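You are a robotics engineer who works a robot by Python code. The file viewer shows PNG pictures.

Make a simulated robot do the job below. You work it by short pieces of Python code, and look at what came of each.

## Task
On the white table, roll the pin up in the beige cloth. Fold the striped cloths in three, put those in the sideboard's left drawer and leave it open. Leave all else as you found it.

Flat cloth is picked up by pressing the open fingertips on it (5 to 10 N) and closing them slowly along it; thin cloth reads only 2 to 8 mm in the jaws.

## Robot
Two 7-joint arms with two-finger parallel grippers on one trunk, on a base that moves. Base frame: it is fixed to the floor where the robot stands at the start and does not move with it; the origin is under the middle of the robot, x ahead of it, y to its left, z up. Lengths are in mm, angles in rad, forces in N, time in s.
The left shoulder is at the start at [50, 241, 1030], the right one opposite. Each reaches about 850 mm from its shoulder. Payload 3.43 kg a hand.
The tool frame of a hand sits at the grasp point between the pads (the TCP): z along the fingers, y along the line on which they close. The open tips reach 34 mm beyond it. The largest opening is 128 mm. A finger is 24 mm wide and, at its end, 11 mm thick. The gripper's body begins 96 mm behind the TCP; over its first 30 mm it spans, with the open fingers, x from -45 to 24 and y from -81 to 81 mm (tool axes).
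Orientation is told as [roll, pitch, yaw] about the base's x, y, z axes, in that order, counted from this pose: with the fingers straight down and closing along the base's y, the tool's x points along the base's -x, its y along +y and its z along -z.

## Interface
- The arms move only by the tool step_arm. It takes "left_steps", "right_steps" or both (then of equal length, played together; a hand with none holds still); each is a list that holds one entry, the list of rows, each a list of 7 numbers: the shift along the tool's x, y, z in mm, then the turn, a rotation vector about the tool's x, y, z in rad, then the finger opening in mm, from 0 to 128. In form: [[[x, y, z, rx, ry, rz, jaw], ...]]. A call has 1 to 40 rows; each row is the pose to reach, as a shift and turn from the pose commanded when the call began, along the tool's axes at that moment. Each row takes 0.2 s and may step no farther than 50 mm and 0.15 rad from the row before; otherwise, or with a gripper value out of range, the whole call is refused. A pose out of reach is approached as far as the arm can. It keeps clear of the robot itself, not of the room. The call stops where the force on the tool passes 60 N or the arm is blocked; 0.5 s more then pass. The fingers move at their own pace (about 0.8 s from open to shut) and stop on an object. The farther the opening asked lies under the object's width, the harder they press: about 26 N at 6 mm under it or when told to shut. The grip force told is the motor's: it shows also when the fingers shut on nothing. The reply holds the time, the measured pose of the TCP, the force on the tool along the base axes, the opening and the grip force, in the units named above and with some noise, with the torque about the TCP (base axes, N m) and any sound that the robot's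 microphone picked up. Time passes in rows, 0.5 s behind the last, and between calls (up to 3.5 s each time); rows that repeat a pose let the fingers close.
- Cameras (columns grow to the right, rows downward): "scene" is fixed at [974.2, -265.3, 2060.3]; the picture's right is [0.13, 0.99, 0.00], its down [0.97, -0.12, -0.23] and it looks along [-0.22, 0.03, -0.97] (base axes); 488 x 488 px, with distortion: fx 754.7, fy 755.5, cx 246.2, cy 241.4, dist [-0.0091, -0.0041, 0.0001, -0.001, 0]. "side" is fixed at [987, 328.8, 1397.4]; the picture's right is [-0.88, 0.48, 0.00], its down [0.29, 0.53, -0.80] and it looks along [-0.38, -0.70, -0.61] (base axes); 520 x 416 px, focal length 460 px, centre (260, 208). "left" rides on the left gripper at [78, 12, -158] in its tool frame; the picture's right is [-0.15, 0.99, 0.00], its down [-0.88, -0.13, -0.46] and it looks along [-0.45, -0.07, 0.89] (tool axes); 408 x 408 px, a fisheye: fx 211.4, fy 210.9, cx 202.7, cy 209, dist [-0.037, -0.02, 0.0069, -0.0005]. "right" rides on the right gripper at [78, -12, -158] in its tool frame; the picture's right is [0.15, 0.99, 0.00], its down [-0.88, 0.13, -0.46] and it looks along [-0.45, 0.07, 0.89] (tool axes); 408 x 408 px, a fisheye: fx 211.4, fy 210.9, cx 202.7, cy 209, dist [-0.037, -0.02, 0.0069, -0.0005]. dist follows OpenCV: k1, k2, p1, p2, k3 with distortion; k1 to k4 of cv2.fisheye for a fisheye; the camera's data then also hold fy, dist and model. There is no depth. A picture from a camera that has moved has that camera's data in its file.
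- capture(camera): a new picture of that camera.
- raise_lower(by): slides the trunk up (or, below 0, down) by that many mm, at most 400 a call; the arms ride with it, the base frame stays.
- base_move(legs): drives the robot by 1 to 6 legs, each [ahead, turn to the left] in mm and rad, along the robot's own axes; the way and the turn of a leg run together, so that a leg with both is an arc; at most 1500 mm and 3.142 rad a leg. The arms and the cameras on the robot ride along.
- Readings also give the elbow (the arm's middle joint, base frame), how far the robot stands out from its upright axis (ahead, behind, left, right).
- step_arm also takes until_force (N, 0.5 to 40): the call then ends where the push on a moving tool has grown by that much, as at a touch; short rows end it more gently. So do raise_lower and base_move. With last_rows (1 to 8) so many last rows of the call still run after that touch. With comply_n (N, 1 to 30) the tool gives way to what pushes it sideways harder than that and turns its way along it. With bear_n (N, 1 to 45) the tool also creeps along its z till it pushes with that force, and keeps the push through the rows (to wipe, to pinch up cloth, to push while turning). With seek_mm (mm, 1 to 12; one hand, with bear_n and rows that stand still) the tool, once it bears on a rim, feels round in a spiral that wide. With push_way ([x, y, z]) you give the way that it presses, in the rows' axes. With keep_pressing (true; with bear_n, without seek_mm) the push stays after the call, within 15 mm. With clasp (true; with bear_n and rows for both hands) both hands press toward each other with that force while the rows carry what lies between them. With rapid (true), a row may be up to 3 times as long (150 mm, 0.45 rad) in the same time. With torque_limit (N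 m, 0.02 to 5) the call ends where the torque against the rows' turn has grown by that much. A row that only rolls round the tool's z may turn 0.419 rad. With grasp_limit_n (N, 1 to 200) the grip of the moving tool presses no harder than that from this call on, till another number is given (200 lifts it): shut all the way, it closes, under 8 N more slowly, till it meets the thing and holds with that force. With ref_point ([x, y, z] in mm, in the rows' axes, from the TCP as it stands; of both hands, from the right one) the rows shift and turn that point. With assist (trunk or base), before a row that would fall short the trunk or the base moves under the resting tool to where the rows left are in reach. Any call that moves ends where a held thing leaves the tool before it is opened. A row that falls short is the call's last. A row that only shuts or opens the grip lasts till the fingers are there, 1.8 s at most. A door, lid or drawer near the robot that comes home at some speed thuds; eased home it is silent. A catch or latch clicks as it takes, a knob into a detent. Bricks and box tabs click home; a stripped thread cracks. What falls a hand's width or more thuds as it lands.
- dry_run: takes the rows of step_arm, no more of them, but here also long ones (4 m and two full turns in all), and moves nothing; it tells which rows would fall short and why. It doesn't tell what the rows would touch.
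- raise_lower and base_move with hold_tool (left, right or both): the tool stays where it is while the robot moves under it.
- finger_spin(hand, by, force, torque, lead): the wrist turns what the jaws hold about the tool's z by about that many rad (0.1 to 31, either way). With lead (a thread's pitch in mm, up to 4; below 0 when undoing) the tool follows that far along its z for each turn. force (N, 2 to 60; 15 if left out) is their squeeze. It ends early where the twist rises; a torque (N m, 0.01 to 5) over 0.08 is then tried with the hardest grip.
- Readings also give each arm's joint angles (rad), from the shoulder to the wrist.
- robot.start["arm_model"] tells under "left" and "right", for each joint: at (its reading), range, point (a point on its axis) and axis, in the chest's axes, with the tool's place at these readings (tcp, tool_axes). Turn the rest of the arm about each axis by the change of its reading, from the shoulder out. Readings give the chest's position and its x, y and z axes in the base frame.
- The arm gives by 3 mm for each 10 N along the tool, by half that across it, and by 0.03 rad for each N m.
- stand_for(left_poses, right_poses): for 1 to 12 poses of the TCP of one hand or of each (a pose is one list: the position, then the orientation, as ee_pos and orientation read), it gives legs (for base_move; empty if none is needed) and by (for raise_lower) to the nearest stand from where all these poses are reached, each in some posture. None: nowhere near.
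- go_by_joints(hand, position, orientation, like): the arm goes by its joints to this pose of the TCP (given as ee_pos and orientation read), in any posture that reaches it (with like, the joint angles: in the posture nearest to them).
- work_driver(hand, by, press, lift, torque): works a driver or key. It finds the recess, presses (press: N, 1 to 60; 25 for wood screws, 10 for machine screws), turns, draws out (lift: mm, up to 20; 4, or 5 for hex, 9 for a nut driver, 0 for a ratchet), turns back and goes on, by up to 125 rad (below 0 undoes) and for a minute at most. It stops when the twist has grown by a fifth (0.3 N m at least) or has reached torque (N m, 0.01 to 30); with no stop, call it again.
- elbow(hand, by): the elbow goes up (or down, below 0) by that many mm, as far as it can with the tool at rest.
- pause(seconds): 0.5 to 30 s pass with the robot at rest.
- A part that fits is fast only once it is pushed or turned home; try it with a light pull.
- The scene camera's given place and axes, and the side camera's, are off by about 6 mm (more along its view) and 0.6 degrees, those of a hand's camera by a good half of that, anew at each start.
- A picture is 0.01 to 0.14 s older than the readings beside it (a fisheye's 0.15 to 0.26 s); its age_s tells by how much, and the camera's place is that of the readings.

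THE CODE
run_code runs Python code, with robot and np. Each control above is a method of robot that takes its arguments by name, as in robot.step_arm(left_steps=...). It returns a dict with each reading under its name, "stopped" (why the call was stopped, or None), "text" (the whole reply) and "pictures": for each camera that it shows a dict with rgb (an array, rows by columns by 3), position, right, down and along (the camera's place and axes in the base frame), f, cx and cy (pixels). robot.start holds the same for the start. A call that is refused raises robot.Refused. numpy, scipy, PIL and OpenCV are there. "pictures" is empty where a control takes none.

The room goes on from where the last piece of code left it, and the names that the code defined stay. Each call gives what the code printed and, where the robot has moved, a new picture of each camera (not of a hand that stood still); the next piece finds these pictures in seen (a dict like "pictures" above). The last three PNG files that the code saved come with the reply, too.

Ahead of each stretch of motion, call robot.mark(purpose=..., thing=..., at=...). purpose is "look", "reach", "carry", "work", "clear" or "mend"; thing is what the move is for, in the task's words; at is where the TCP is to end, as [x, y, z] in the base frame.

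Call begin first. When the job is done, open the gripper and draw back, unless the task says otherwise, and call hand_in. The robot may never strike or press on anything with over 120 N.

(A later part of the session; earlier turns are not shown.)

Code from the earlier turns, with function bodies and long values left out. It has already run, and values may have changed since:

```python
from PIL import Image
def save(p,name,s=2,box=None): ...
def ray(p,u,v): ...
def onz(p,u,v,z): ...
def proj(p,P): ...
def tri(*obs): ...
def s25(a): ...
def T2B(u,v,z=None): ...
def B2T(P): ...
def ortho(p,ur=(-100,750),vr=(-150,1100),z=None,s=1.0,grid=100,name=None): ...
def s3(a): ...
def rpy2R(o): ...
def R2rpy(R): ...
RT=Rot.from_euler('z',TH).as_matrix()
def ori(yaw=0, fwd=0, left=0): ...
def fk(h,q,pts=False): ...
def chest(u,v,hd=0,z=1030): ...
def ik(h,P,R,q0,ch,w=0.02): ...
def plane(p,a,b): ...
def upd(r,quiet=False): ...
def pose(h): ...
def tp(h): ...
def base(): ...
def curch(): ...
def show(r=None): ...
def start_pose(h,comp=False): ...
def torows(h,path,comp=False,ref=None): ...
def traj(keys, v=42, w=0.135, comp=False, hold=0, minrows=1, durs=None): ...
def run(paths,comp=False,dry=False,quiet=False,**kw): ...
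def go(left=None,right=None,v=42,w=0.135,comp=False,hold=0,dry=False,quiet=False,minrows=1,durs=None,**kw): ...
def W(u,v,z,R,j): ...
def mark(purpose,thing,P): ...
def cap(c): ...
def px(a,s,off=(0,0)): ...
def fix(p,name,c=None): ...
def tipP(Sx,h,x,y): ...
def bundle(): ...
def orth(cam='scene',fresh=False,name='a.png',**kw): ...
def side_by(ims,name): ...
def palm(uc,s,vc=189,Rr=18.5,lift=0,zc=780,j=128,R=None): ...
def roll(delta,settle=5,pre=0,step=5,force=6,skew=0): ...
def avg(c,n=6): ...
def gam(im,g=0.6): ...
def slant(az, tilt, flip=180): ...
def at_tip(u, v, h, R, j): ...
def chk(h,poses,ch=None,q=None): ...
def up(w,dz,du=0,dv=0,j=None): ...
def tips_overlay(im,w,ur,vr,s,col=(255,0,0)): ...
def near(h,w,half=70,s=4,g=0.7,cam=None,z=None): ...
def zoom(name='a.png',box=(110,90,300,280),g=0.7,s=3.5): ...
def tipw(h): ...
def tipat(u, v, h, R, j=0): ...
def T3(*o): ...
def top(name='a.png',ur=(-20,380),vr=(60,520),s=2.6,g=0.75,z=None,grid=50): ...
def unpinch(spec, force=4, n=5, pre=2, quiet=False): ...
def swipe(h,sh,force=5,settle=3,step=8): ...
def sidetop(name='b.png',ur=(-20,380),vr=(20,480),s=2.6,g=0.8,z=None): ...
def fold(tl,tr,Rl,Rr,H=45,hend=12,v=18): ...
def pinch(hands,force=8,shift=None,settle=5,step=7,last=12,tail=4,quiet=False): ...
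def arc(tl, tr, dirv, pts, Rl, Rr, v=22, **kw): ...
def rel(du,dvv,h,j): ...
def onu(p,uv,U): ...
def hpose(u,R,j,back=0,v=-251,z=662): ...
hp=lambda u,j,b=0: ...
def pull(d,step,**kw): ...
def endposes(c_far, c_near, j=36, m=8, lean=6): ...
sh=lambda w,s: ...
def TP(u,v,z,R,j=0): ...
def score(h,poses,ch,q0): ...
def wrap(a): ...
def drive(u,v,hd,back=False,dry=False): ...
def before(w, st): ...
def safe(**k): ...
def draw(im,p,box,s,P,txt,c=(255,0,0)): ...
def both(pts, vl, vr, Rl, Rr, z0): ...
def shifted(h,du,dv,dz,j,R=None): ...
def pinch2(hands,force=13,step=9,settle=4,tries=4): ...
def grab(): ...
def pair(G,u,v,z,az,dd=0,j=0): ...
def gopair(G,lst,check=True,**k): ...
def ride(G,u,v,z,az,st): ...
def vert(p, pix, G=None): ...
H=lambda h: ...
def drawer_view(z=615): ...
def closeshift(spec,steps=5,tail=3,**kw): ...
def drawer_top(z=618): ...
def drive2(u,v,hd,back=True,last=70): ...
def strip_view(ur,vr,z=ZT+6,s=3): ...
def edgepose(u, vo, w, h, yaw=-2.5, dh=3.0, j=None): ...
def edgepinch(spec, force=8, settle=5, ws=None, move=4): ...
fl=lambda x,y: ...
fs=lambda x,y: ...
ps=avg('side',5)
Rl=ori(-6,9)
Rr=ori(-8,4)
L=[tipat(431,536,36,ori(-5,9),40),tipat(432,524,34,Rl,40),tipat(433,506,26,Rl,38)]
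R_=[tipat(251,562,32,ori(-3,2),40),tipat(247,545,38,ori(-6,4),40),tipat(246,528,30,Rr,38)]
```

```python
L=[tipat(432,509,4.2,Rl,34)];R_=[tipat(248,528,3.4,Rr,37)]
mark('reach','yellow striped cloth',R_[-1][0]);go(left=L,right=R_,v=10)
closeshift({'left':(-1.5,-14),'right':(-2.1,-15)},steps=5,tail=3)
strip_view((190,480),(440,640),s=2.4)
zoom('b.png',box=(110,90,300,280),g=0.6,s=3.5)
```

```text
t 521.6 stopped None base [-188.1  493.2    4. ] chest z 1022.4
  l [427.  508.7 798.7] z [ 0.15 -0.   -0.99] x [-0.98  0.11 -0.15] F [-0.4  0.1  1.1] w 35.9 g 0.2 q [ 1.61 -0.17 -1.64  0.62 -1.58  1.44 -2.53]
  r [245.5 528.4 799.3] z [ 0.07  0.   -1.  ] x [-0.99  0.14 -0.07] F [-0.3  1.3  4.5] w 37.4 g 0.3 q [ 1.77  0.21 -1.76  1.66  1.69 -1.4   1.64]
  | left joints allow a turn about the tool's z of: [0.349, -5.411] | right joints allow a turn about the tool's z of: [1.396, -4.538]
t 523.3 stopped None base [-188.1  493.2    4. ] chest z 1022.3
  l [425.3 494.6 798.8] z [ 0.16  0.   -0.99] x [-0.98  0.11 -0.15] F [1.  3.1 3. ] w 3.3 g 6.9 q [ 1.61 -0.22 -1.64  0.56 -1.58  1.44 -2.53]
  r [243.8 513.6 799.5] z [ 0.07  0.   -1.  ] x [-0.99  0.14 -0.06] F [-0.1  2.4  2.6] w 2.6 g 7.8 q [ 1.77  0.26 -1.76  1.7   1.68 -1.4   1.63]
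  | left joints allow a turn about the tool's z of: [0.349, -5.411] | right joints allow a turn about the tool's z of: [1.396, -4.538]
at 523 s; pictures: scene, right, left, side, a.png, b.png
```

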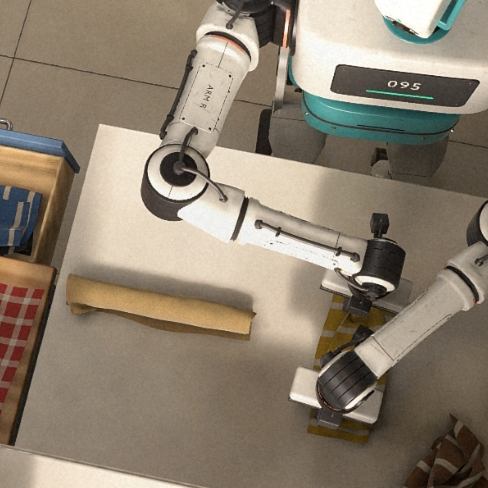

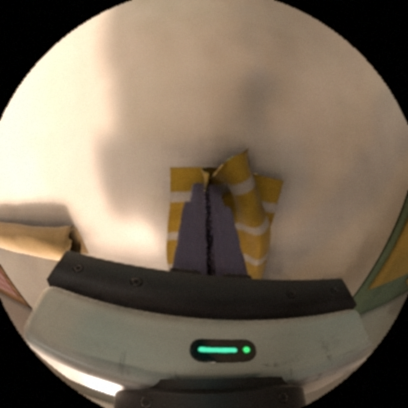

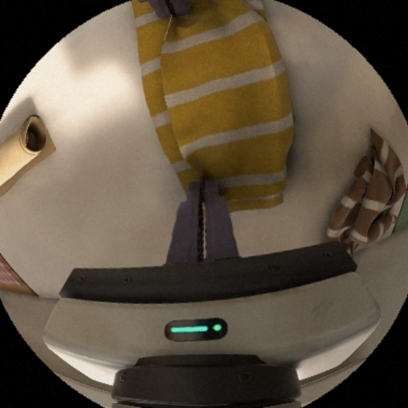

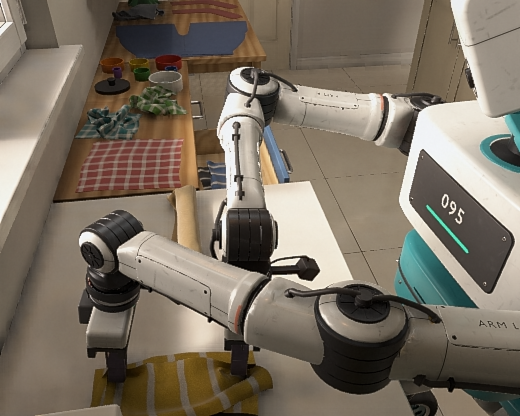

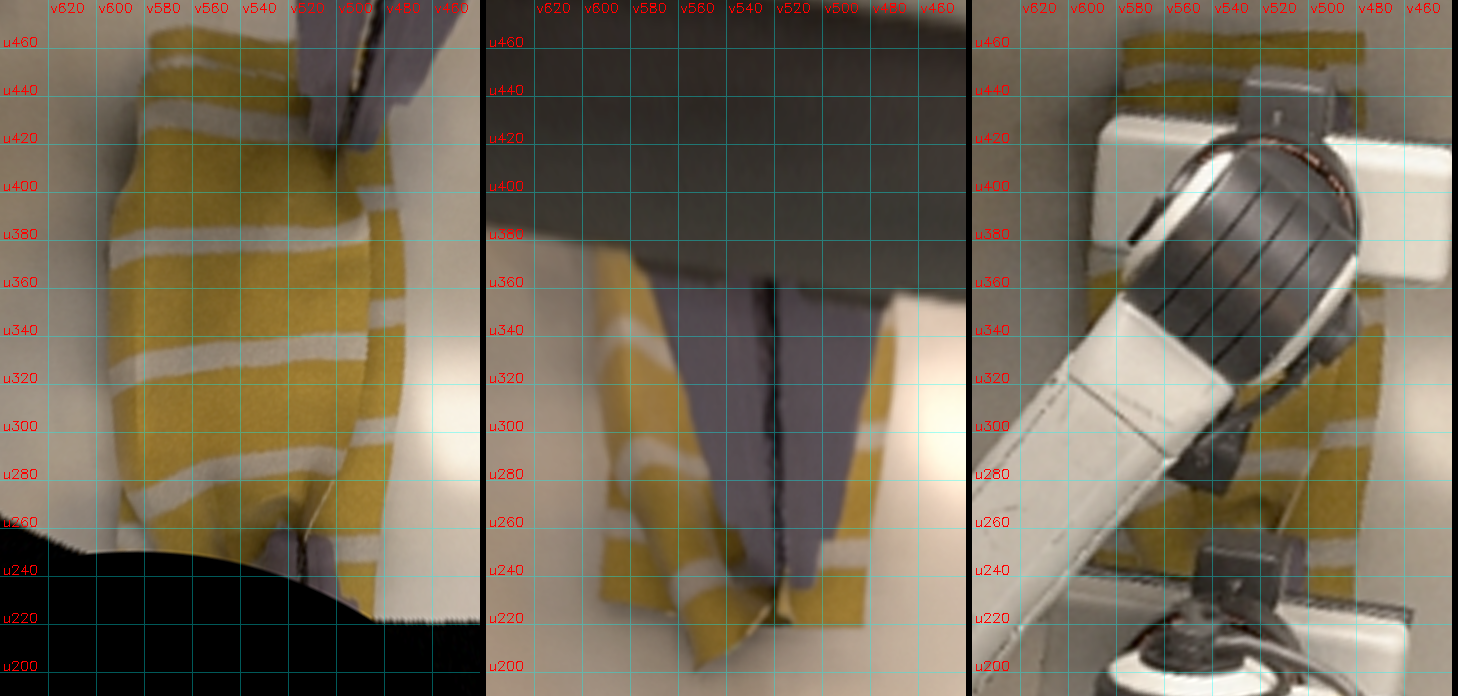

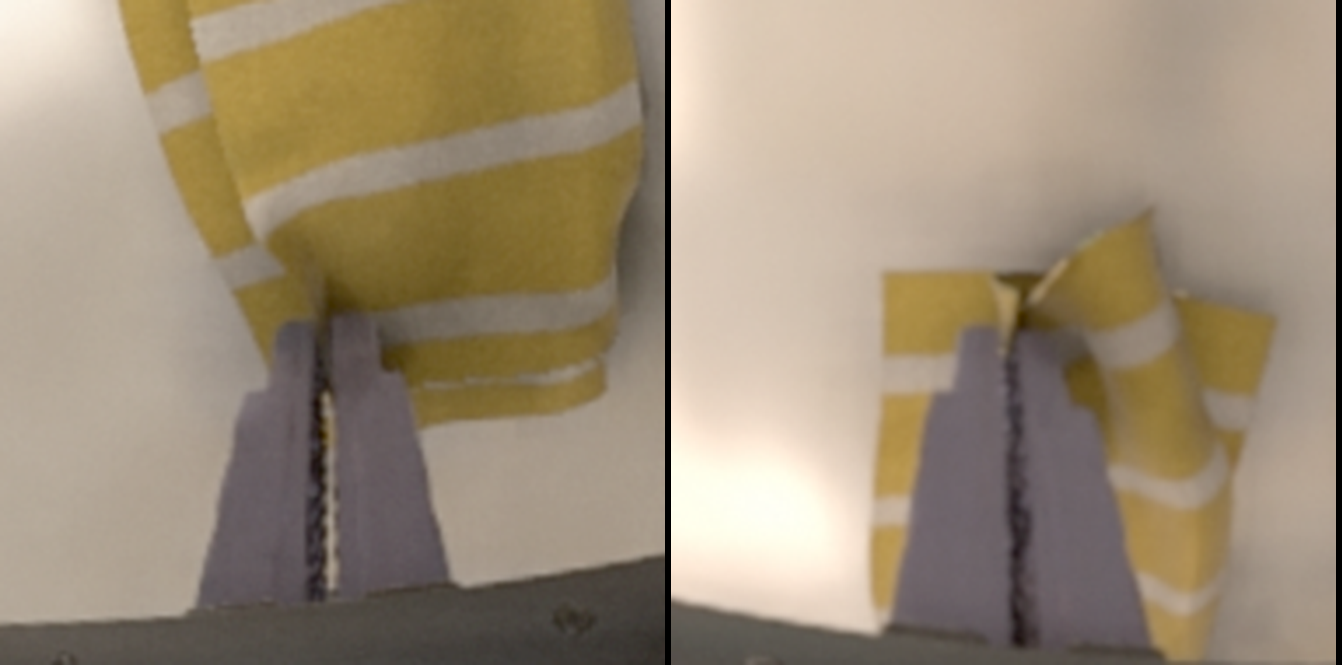

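```python
L=[tipat(430,496,25,Rl),tipat(426,504,60,ori(-6,8))];R_=[tipat(246,515,25,Rr),tipat(243,523,60,ori(-6,4))]
mark('carry','yellow striped cloth',R_[-1][0]);go(left=L,right=R_,v=14)
zoom('b.png',box=(90,0,320,280),g=0.7,s=2.8)
ps=avg('side',5); Image.fromarray(gam(ps['rgb'],0.6)).crop((60,280,300,416)).resize((1200,680),Image.LANCZOS).save('c.png')
```

```text
t 525.0 stopped None base [-188.1  493.2    4. ] chest z 1023.6
  l [422.1 503.9 853.5] z [ 0.13  0.   -0.99] x [-0.99  0.11 -0.13] F [ 1.1  0.4 -2. ] w 3.0 g 6.0 q [ 1.7  -0.21 -1.6   0.54 -1.54  1.55 -2.56]
  r [240.8 522.3 853.2] z [ 0.07 -0.   -1.  ] x [-0.99  0.11 -0.07] F [-1.  -0.8 -2. ] w 2.6 g 8.1 q [ 1.86  0.24 -1.7   1.67  1.77 -1.48  1.59]
  | left joints allow a turn about the tool's z of: [0.349, -5.585] | right joints allow a turn about the tool's z of: [1.396, -3.491]
at 525 s; pictures: scene, right, left, side, b.png, c.png
```

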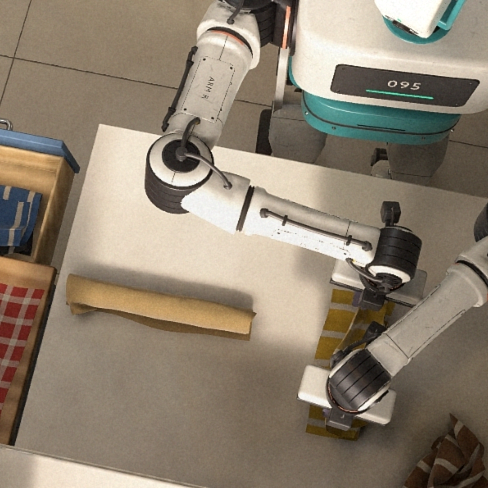

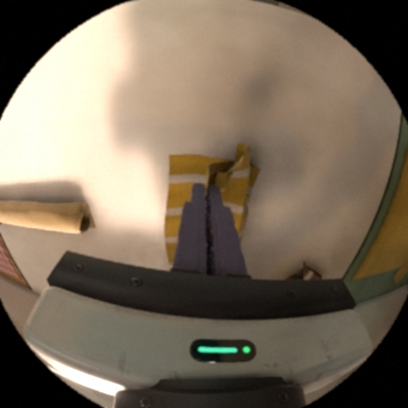

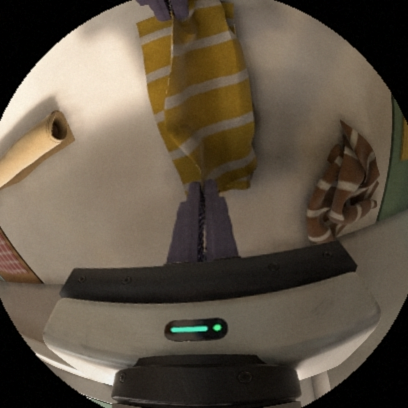

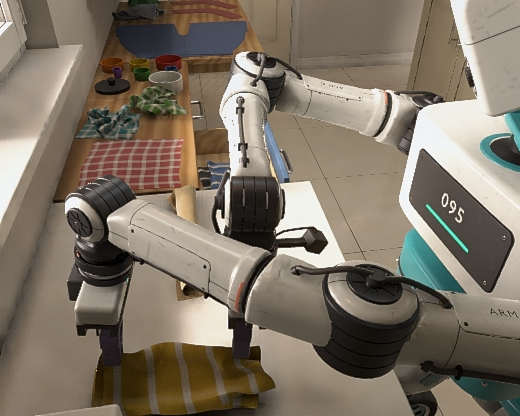

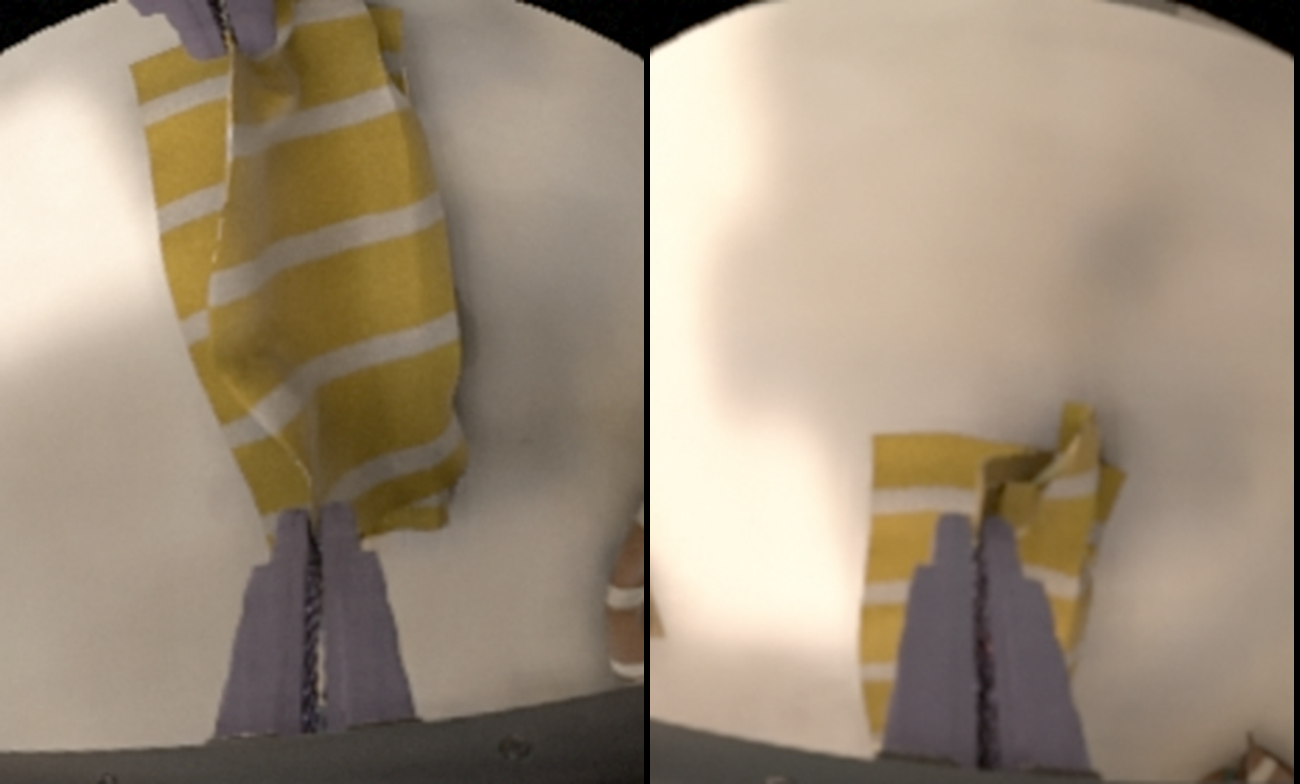

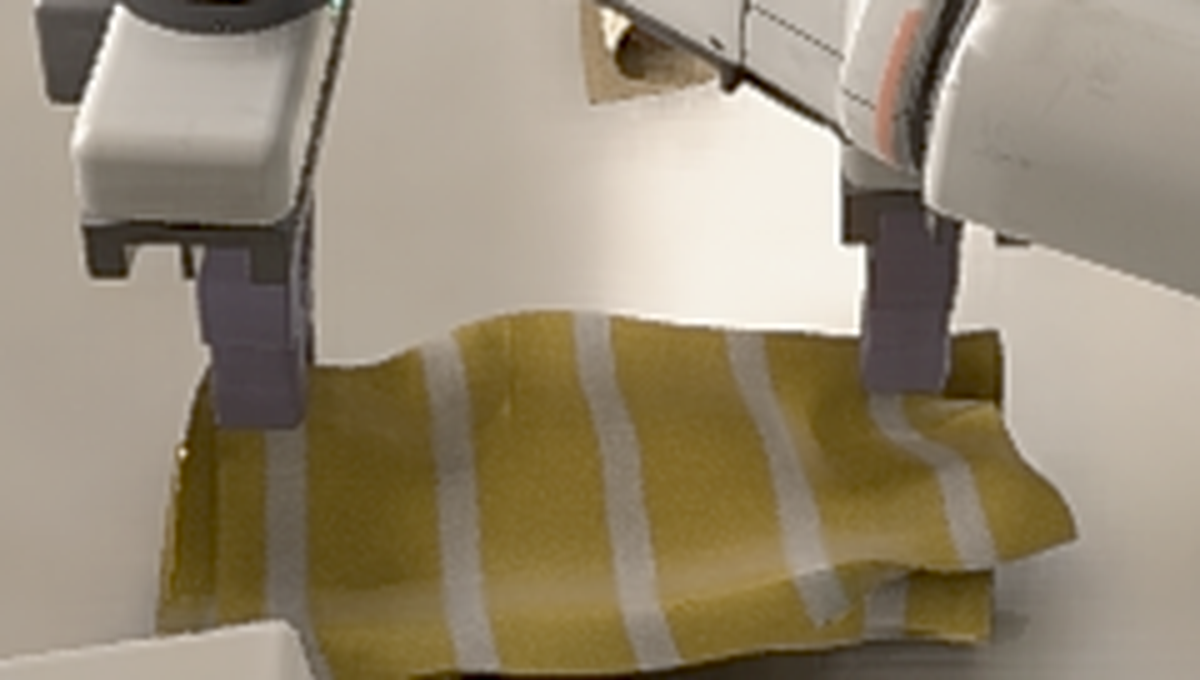

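```python
DS=(-271,67,-22)
G=grab();print(G['mid'],G['az'],G['d']);G['Rl']=G['Rr']=ori(G['az']);G['d']=189
e=ride(G,100,-208,1045,90,DS);print(e)
lst=[(308,525,925,-6),(275,520,1000,0),(262,490,1042,30),(258,450,1045,72),(e[0],e[1],e[2],e[3])]
ps_=[pair(G,*x) for x in lst]
for h,i in(('left',0),('right',1)):
    pass
print(safe(left=[p[0] for p in ps_],right=[p[1] for p in ps_],v=36))
print(robot.dry_run(**{h+'_steps':[torows(h,p,False)] for h,p in traj({'left':[p[0] for p in ps_],'right':[p[1] for p in ps_]},36).items()})['text'])
print(drive(*DS,dry=True))
```

```text
[331.45 513.11 853.35] -5.799161009694414 182.1925355221777
(np.float64(265.9064488863023), np.float64(408.5695996911775), 1045, np.float64(115.98205667615922))
DRY: left hand would fall short: row 3, 4 (row 3: the arm would meet the robot's body; short by 32.0 mm and 0.052 rad; no clear posture reaches the last pose from here; it does with the base 100.0 mm ahead and 0.0 to the left; with assist the robot looks for a place from which the rows are in reach)
right hand would fall short: row 3 (row 3: the arm would meet the other arm; short by 12.0 mm and 0.017 rad; another posture of the arm reaches the last pose; with assist the robot looks for a place from 
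False
left hand would fall short: row 3, 4 (row 3: the arm would meet the robot's body; short by 32.0 mm and 0.052 rad; no clear posture reaches the last pose from here; it does with the base 100.0 mm ahead and 0.0 to the left; with assist the robot looks for a place from which the rows are in reach)
right hand would fall short: row 3 (row 3: the arm would meet the other arm; short by 12.0 mm and 0.017 rad; another posture of the arm reaches the last pose; with assist the robot looks for a place from which the rows are in reach)
[[0, -1.8324515478707437], [434.2366019919771, 0], [0, 1.378979112431991]]
at 525 s; pictures: scene, side
```

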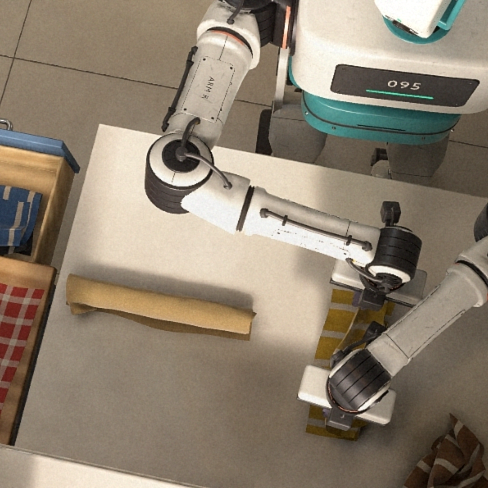

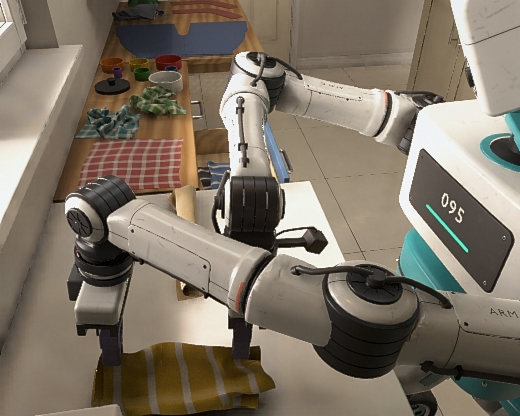

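```python
def pairl(u,v,z,az,d,fl=0,fr=0,j=0):
    e=np.array([np.cos(np.radians(az)),np.sin(np.radians(az))])*d/2
    return TP(u+e[0],v+e[1],z,ori(az,fl),j),TP(u-e[0],v-e[1],z,ori(az,fr),j)
def tryp(ps_,v=36):
    r=robot.dry_run(**{h+'_steps':[torows(h,p,False)] for h,p in traj({'left':[p[0] for p in ps_],'right':[p[1] for p in ps_]},v).items()})
    return r['text']
A=[pairl(315,535,885,-5,188,8,5),pairl(285,545,955,2,189,7,6),pairl(268,520,1005,30,189,4,4),pairl(260,465,1011,72,189,0,0),pairl(e[0],e[1],1011,e[3],189)]
print(tryp(A))
```

```text
every row is in reach
at 525 s; pictures: scene, side
```

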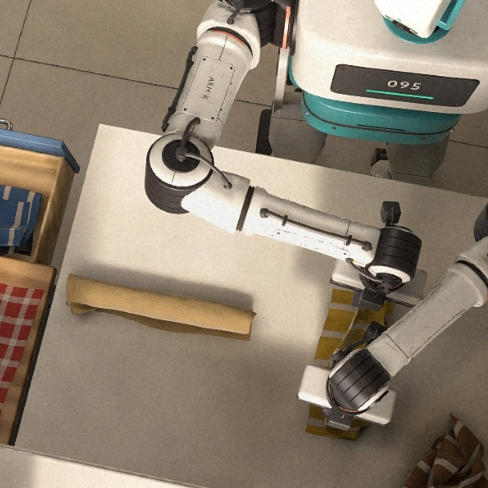

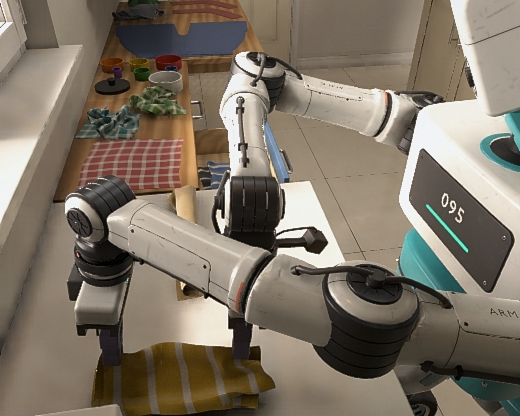

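```python
A=[pairl(315,535,885,-5,188,8,5),pairl(285,545,960,2,189,7,6),pairl(268,520,1020,30,189,4,4),pairl(260,468,1048,72,189,0,0),pairl(e[0],e[1],1052,e[3],189)]
t=tryp(A);print(t)
if 'short' not in t:
    mark('carry','yellow striped cloth',A[-1][1][0]);go(left=[p[0] for p in A],right=[p[1] for p in A],v=36)
    ps=avg('side',5); Image.fromarray(gam(ps['rgb'],0.7)).crop((100,120,360,416)).resize((910,1036),Image.LANCZOS).save('c.png')
```

```text
every row is in reach
t 529.9 stopped None base [-188.1  493.2    4. ] chest z 1023.1
  l [ 223.   494.4 1085.3] z [ 0.01 -0.01 -1.  ] x [ 0.44 -0.9   0.01] F [ 1.1  1.8 -0.8] w 3.0 g 6.0 q [ 2.36  0.01 -1.74  1.11 -0.79  1.78 -0.07]
  r [ 307.5  324.5 1086.3] z [ 0. -0. -1.] x [ 0.44 -0.9   0.  ] F [-1.1  1.5  0.4] w 2.6 g 8.0 q [ 2.34  0.5  -1.87  1.19  2.16 -1.9  -1.27]
  | left joints allow a turn about the tool's z of: [2.967, -3.491] | right joints allow a turn about the tool's z of: [4.538, -1.745]
at 530 s; pictures: scene, right, left, side, c.png
```

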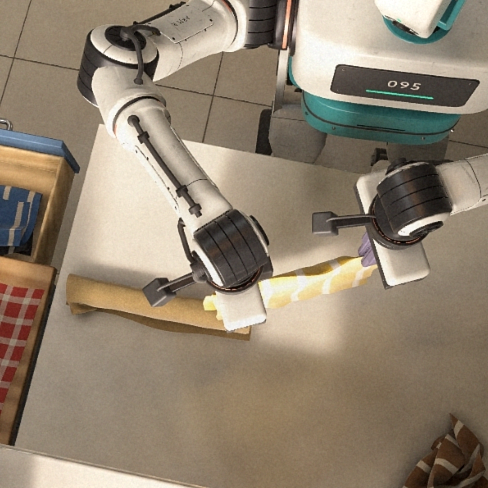

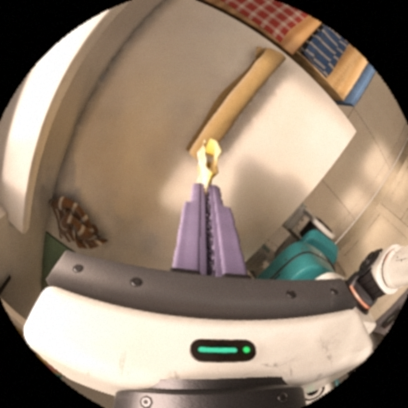

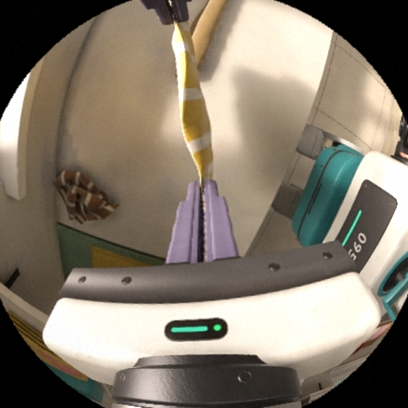

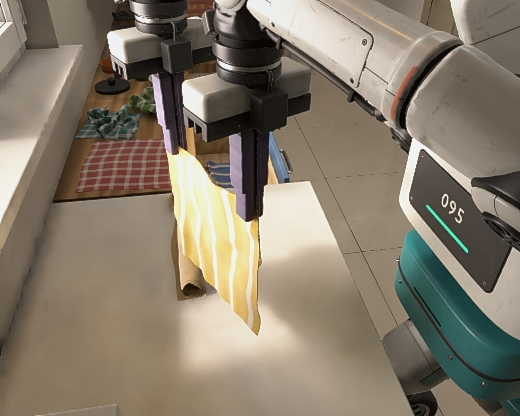

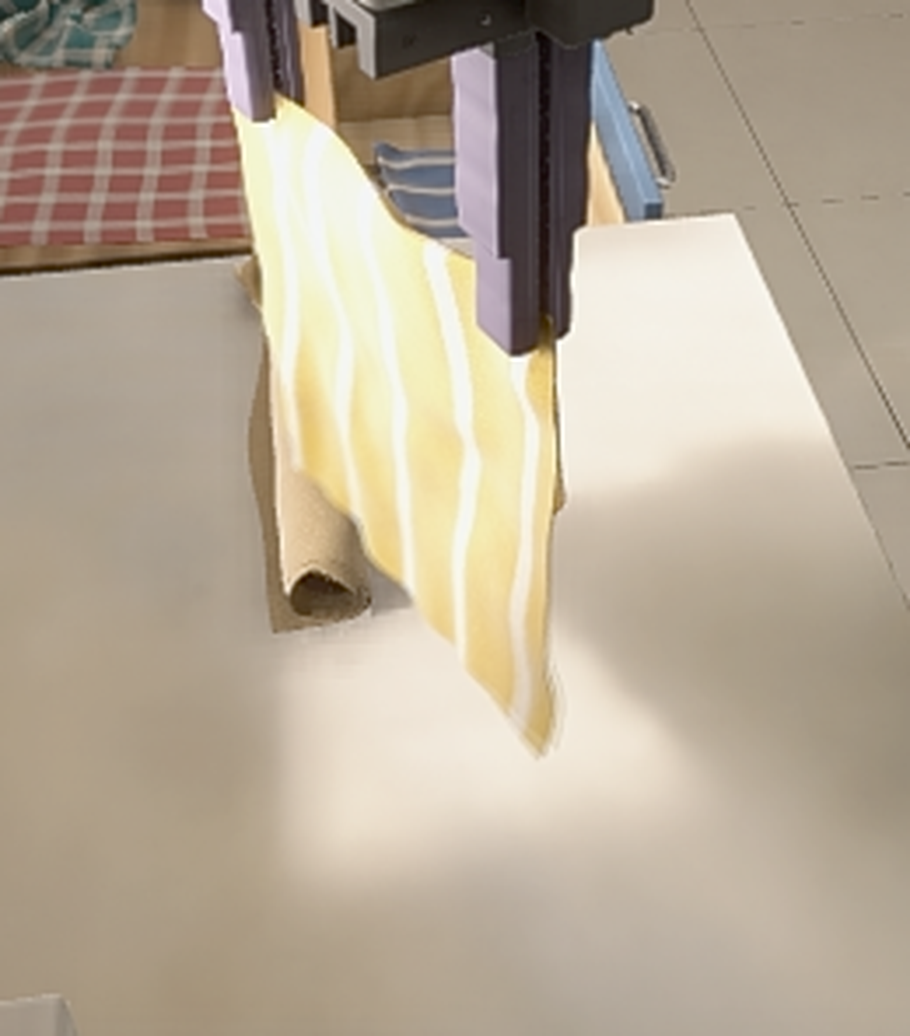

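```python
def onplane(p,x,y):
    a=pose('left')[0];b=pose('right')[0];n=np.cross(a-b,[0,0,1.]);o,d=ray(p,x,y)
    return B2T(o+d*((a-o)@n)/(d@n)).round()
for q in[(541,757),(297,470),(562,505),(525,352),(262,120)]: print(q,onplane(ps,*px(q,3.5,(100,120))))
u0,v0,h0=base();bk=80;u1,v1=u0-bk*np.cos(np.radians(h0)),v0-bk*np.sin(np.radians(h0))
a=np.arctan2(DS[1]-v1,DS[0]-u1);Ld=np.hypot(DS[1]-v1,DS[0]-u1)
legs=[[-bk,0],[0,float(a-np.radians(h0))],[float(Ld),0],[0,float(np.radians(DS[2])-a)]];print(legs)
mark('carry','yellow striped cloth',T2B(100,-302,1086))
upd(robot.base_move(legs=legs))
```

```text
(541, 757) [218. 504. 824.]
(297, 470) [316. 308. 829.]
(562, 505) [212. 516. 986.]
(525, 352) [ 222.  496. 1043.]
(262, 120) [ 311.  317. 1042.]
[[-80, 0], [0, -1.6477159723633537], [420.70049841033523, 0], [0, 1.1942435369246014]]
t 540.8 stopped None base [-264.6   69.4  -21. ] chest z 1023.1
  l [ 107.7 -107.  1085.1] z [ 0.   -0.01 -1.  ] x [ 0.02 -1.    0.01] F [ 0.4  0.7 -1. ] w 3.0 g 5.9 q [ 2.36  0.01 -1.74  1.11 -0.79  1.78 -0.06]
  r [ 112.8 -296.2 1085.8] z [ 0. -0. -1.] x [ 0.02 -1.    0.  ] F [-0.1  1.3 -1.1] w 2.6 g 7.9 q [ 2.34  0.5  -1.86  1.19  2.16 -1.9  -1.26]
at 541 s; pictures: scene, right, left, side
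```

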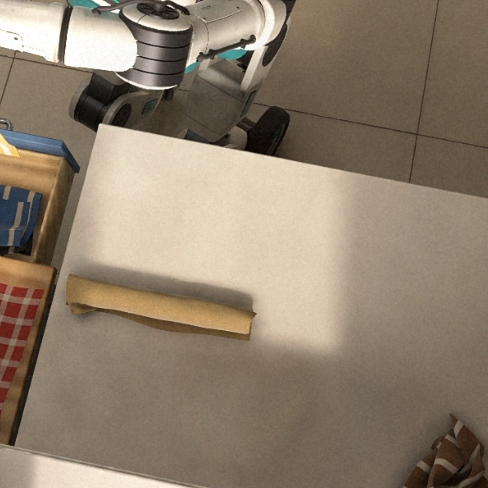

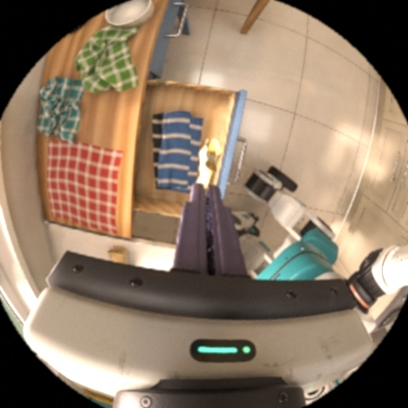

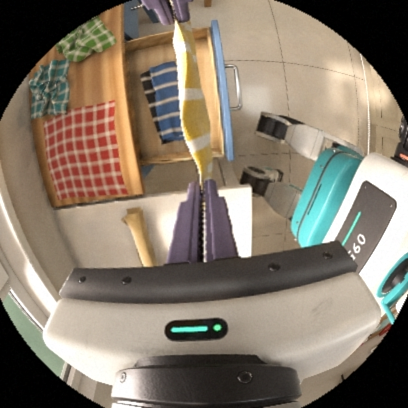

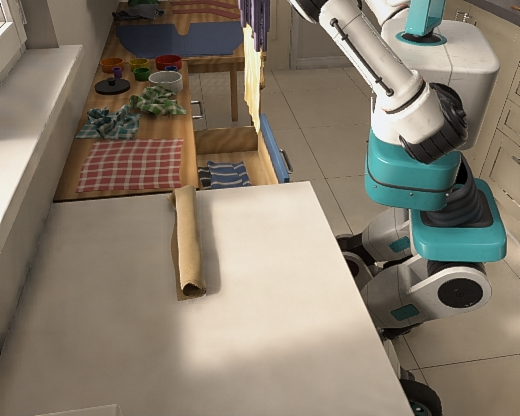

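```python
ps=avg('side',8); Image.fromarray(gam(ps['rgb'],0.9)).crop((225,20,285,150)).resize((480,1040),Image.LANCZOS).save('c.png')
for z in (1051,1000,960,920,880,840,820):
    print(z,[np.round((np.array(proj(ps,T2B(u,v,z)))-(225,20))*8) for u,v in((107,-87),(113,-322))])
pl=avg('left',6); pl['rgb']=gam(pl['rgb'],0.6);pr=avg('right',6); pr['rgb']=gam(pr['rgb'],0.6)
side_by([ortho(pl,ur=(40,320),vr=(-440,-40),s=1.7,grid=20,z=618),ortho(pr,ur=(40,320),vr=(-440,-40),s=1.7,grid=20,z=618)],'a.png')
```

```text
1051 [array([295., 268.]), array([157.,  35.])]
1000 [array([293., 443.]), array([160., 190.])]
960 [array([292., 574.]), array([161., 307.])]
920 [array([291., 699.]), array([163., 419.])]
880 [array([291., 819.]), array([164., 527.])]
840 [array([290., 933.]), array([166., 632.])]
820 [array([289., 989.]), array([167., 682.])]
at 541 s; pictures: c.png, a.png
```

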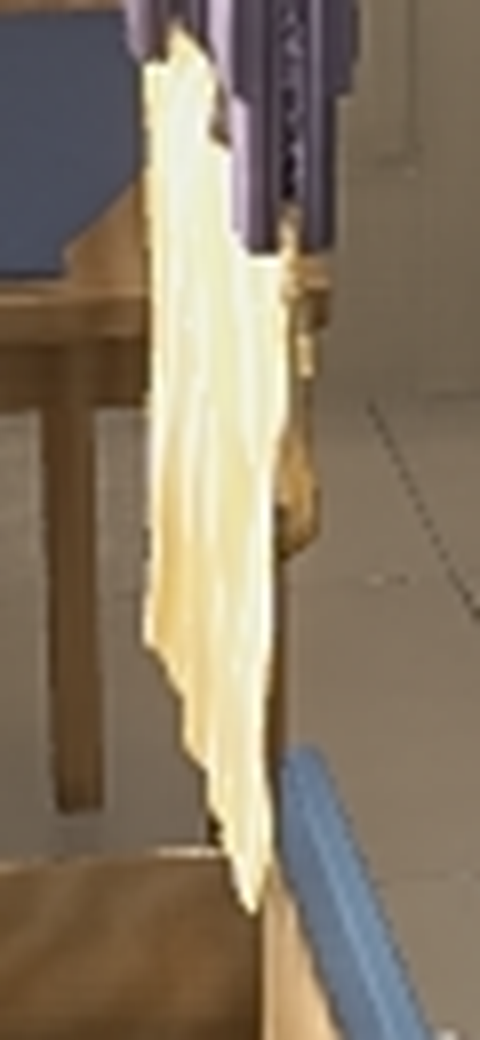

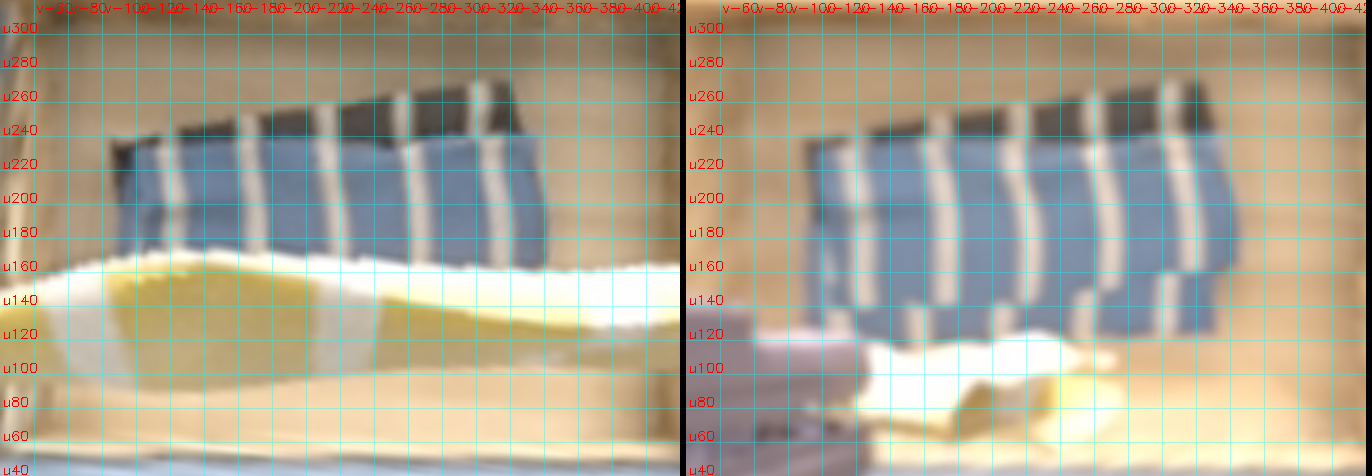

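```python
def pr2(u,z,vm=-216,d=189,f=0,dzr=0,dur=0,j=0):
    R=ori(90,f);return TP(u,vm+d/2,z,R,j),TP(u+dur,vm-d/2,z+dzr,R,j)
A=[pr2(160,985,-208,dzr=2),pr2(222,900,-214,dzr=5),pr2(244,856,dzr=6)]
B=[pr2(228,830,dzr=6),pr2(200,800,dzr=6),pr2(172,770,dzr=6),pr2(146,744,dzr=6),pr2(126,724,dzr=6)]
C=[pr2(150,705,f=3),pr2(180,675,f=6),pr2(200,645,f=9),pr2(208,632,f=10)]
print(tryp(A+B+C,30));print(ori(90,10)[:,2]@RT)
```

```text
every row is in reach
[ 0.17 -0.   -0.98]
at 541 s; pictures: scene, side
```

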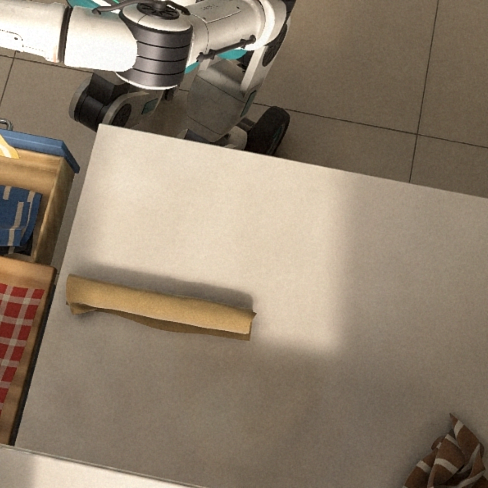

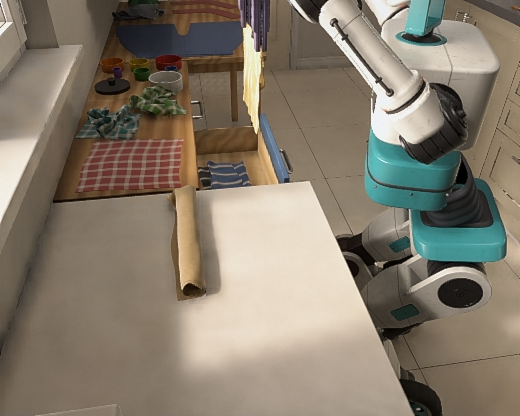

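```python
def gp(lst,**k): return go(left=[p[0] for p in lst],right=[p[1] for p in lst],**k)
mark('carry','yellow striped cloth',A[-1][1][0]);gp(A,v=26)
ps=avg('side',8); Image.fromarray(gam(ps['rgb'],0.7)).crop((170,80,300,200)).resize((1040,960),Image.LANCZOS).save('c.png')
for z in (680,660,640,620):
    print(z,[np.round((np.array(proj(ps,T2B(u,v,z)))-(170,80))*8) for u,v in((244,-100),(244,-336))])
zoom('b.png',box=(90,0,320,280),g=0.7,s=2.8)
```

```text
t 544.1 stopped None base [-264.5   69.5  -21. ] chest z 1023.0
  l [ 244.2 -121.4  889.2] z [-0.  0. -1.] x [ 0. -1. -0.] F [0.7 1.2 1.3] w 3.0 g 6.1 q [ 1.96  0.01 -1.93  0.98 -1.05  1.51 -0.31]
  r [ 243.9 -309.9  895.7] z [ 0.  0. -1.] x [ 0. -1.  0.] F [-1.3  1.   0.3] w 2.6 g 7.8 q [ 1.9   0.26 -1.94  0.82  1.99 -1.6  -1.43]
  | left joints allow a turn about the tool's z of: [2.618, -3.491] | right joints allow a turn about the tool's z of: [4.538, -1.571]
680 [array([324., 883.]), array([275., 543.])]
660 [array([328., 931.]), array([279., 587.])]
640 [array([331., 978.]), array([282., 631.])]
620 [array([ 334., 1024.]), array([285., 674.])]
at 546 s; pictures: scene, right, left, side, c.png, b.png
```

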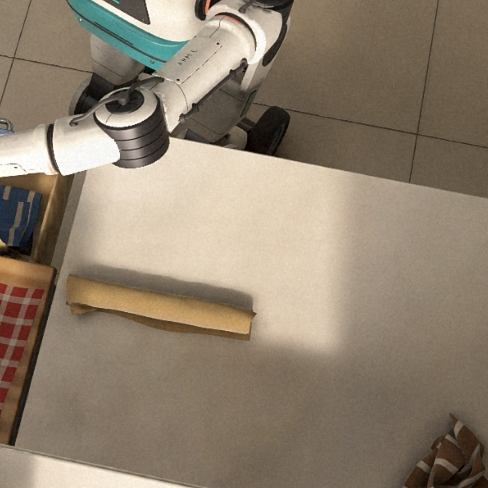

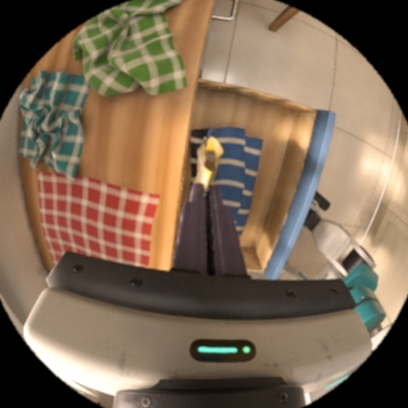

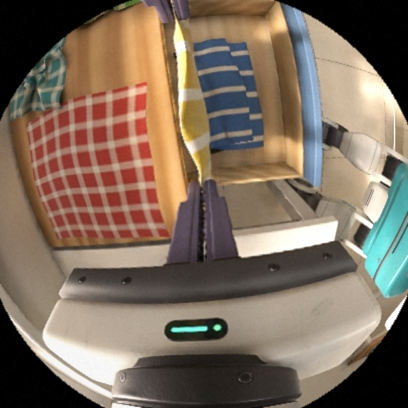

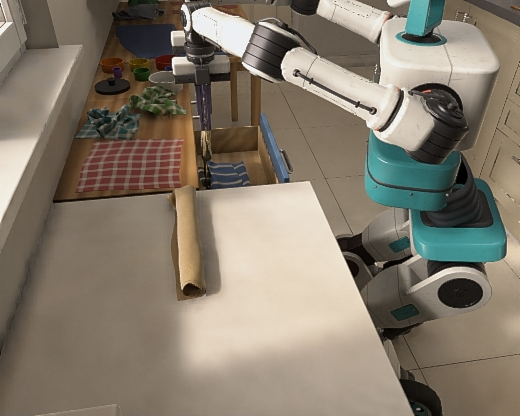

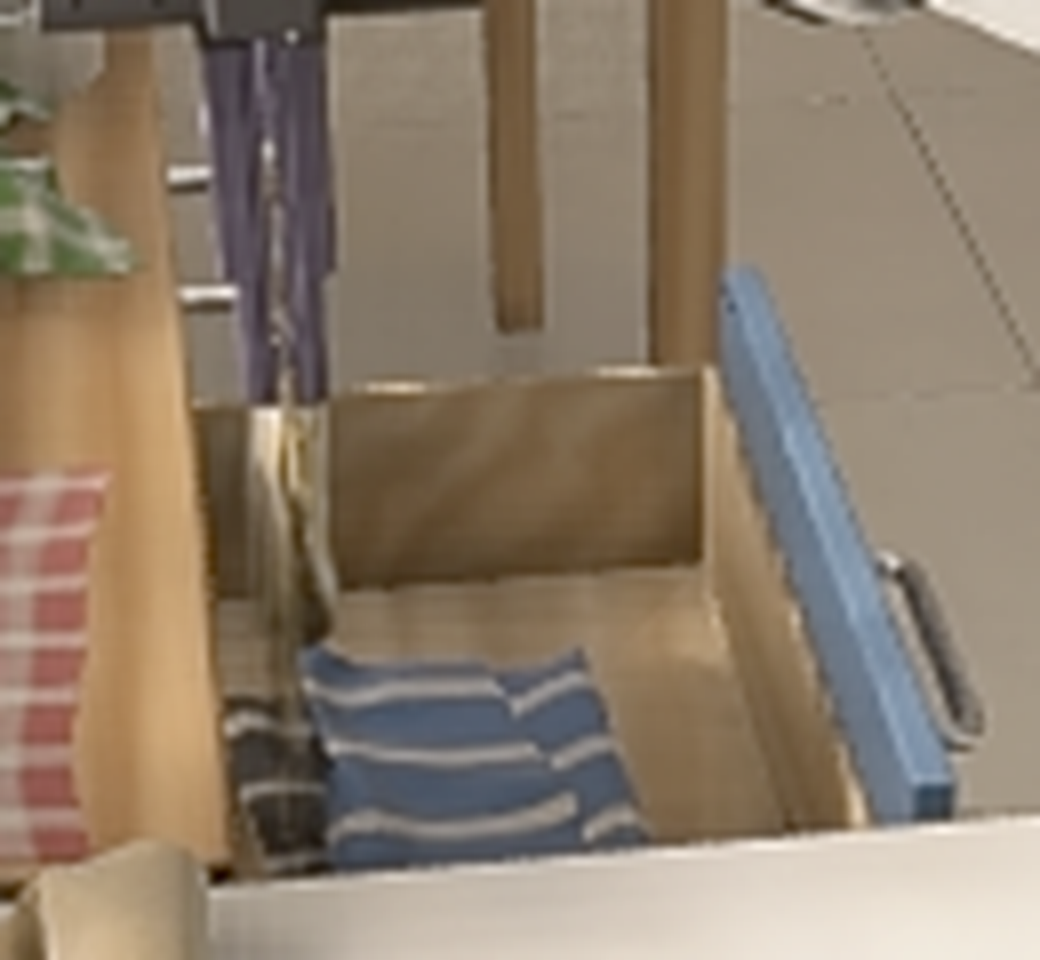

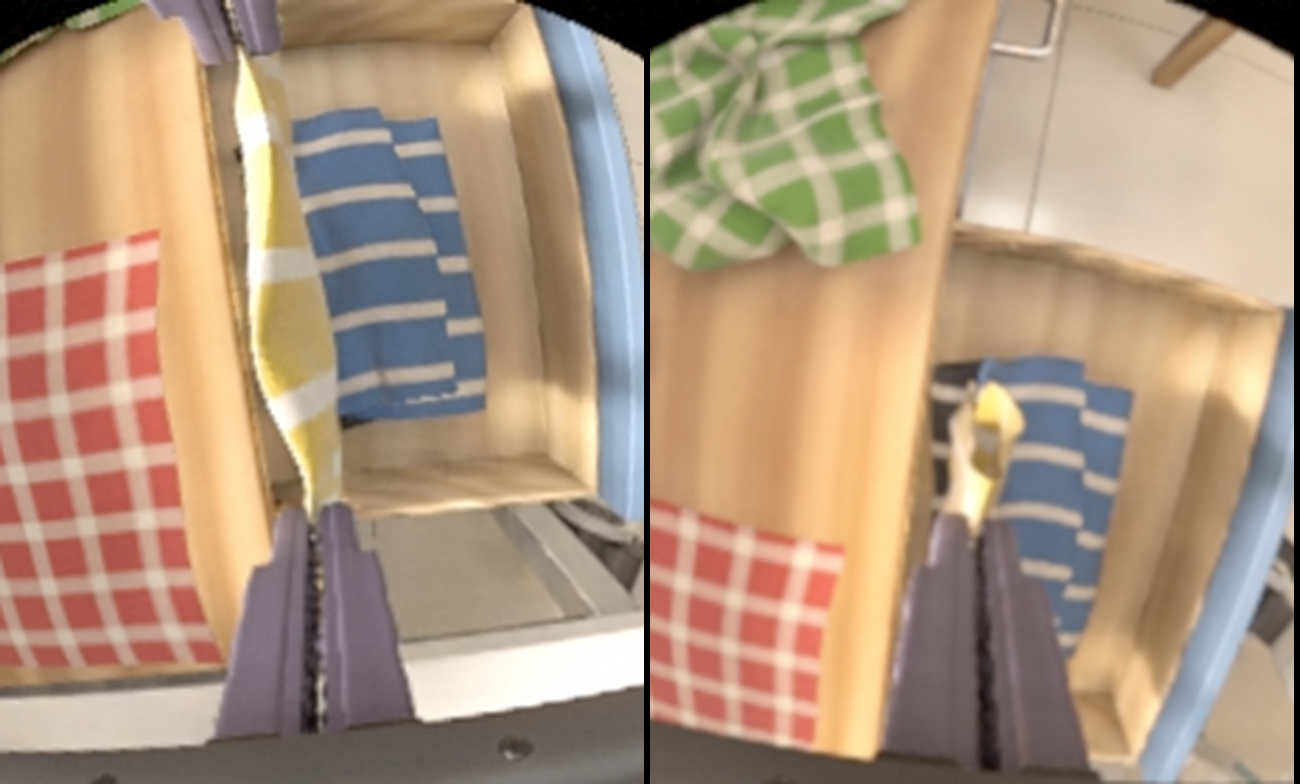

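```python
B=[pr2(226,836,dzr=6),pr2(198,804,dzr=6),pr2(170,773,dzr=6),pr2(145,746,dzr=6),pr2(126,726,dzr=6)]
mark('work','yellow striped cloth',B[-1][1][0]);gp(B,v=20)
drawer_view(z=622)
```

```text
t 548.4 stopped None base [-264.5   69.5  -21. ] chest z 1023.0
  l [ 125.9 -120.8  760.9] z [ 0.  0. -1.] x [-0. -1. -0.] F [2.  0.4 0.5] w 3.0 g 5.3 q [ 1.89  0.01 -2.05  1.5  -1.18  1.15  0.12]
  r [ 125.8 -310.2  765.8] z [ 0. -0. -1.] x [-0.01 -1.    0.  ] F [1.4 0.4 1.9] w 2.6 g 8.3 q [ 1.89  0.66 -2.1   1.61  1.82 -1.24 -1.08]
  | left joints allow a turn about the tool's z of: [3.142, -3.142] | right joints allow a turn about the tool's z of: [4.189, -1.92]
at 549 s; pictures: scene, right, left, side, a.png, b.png
```

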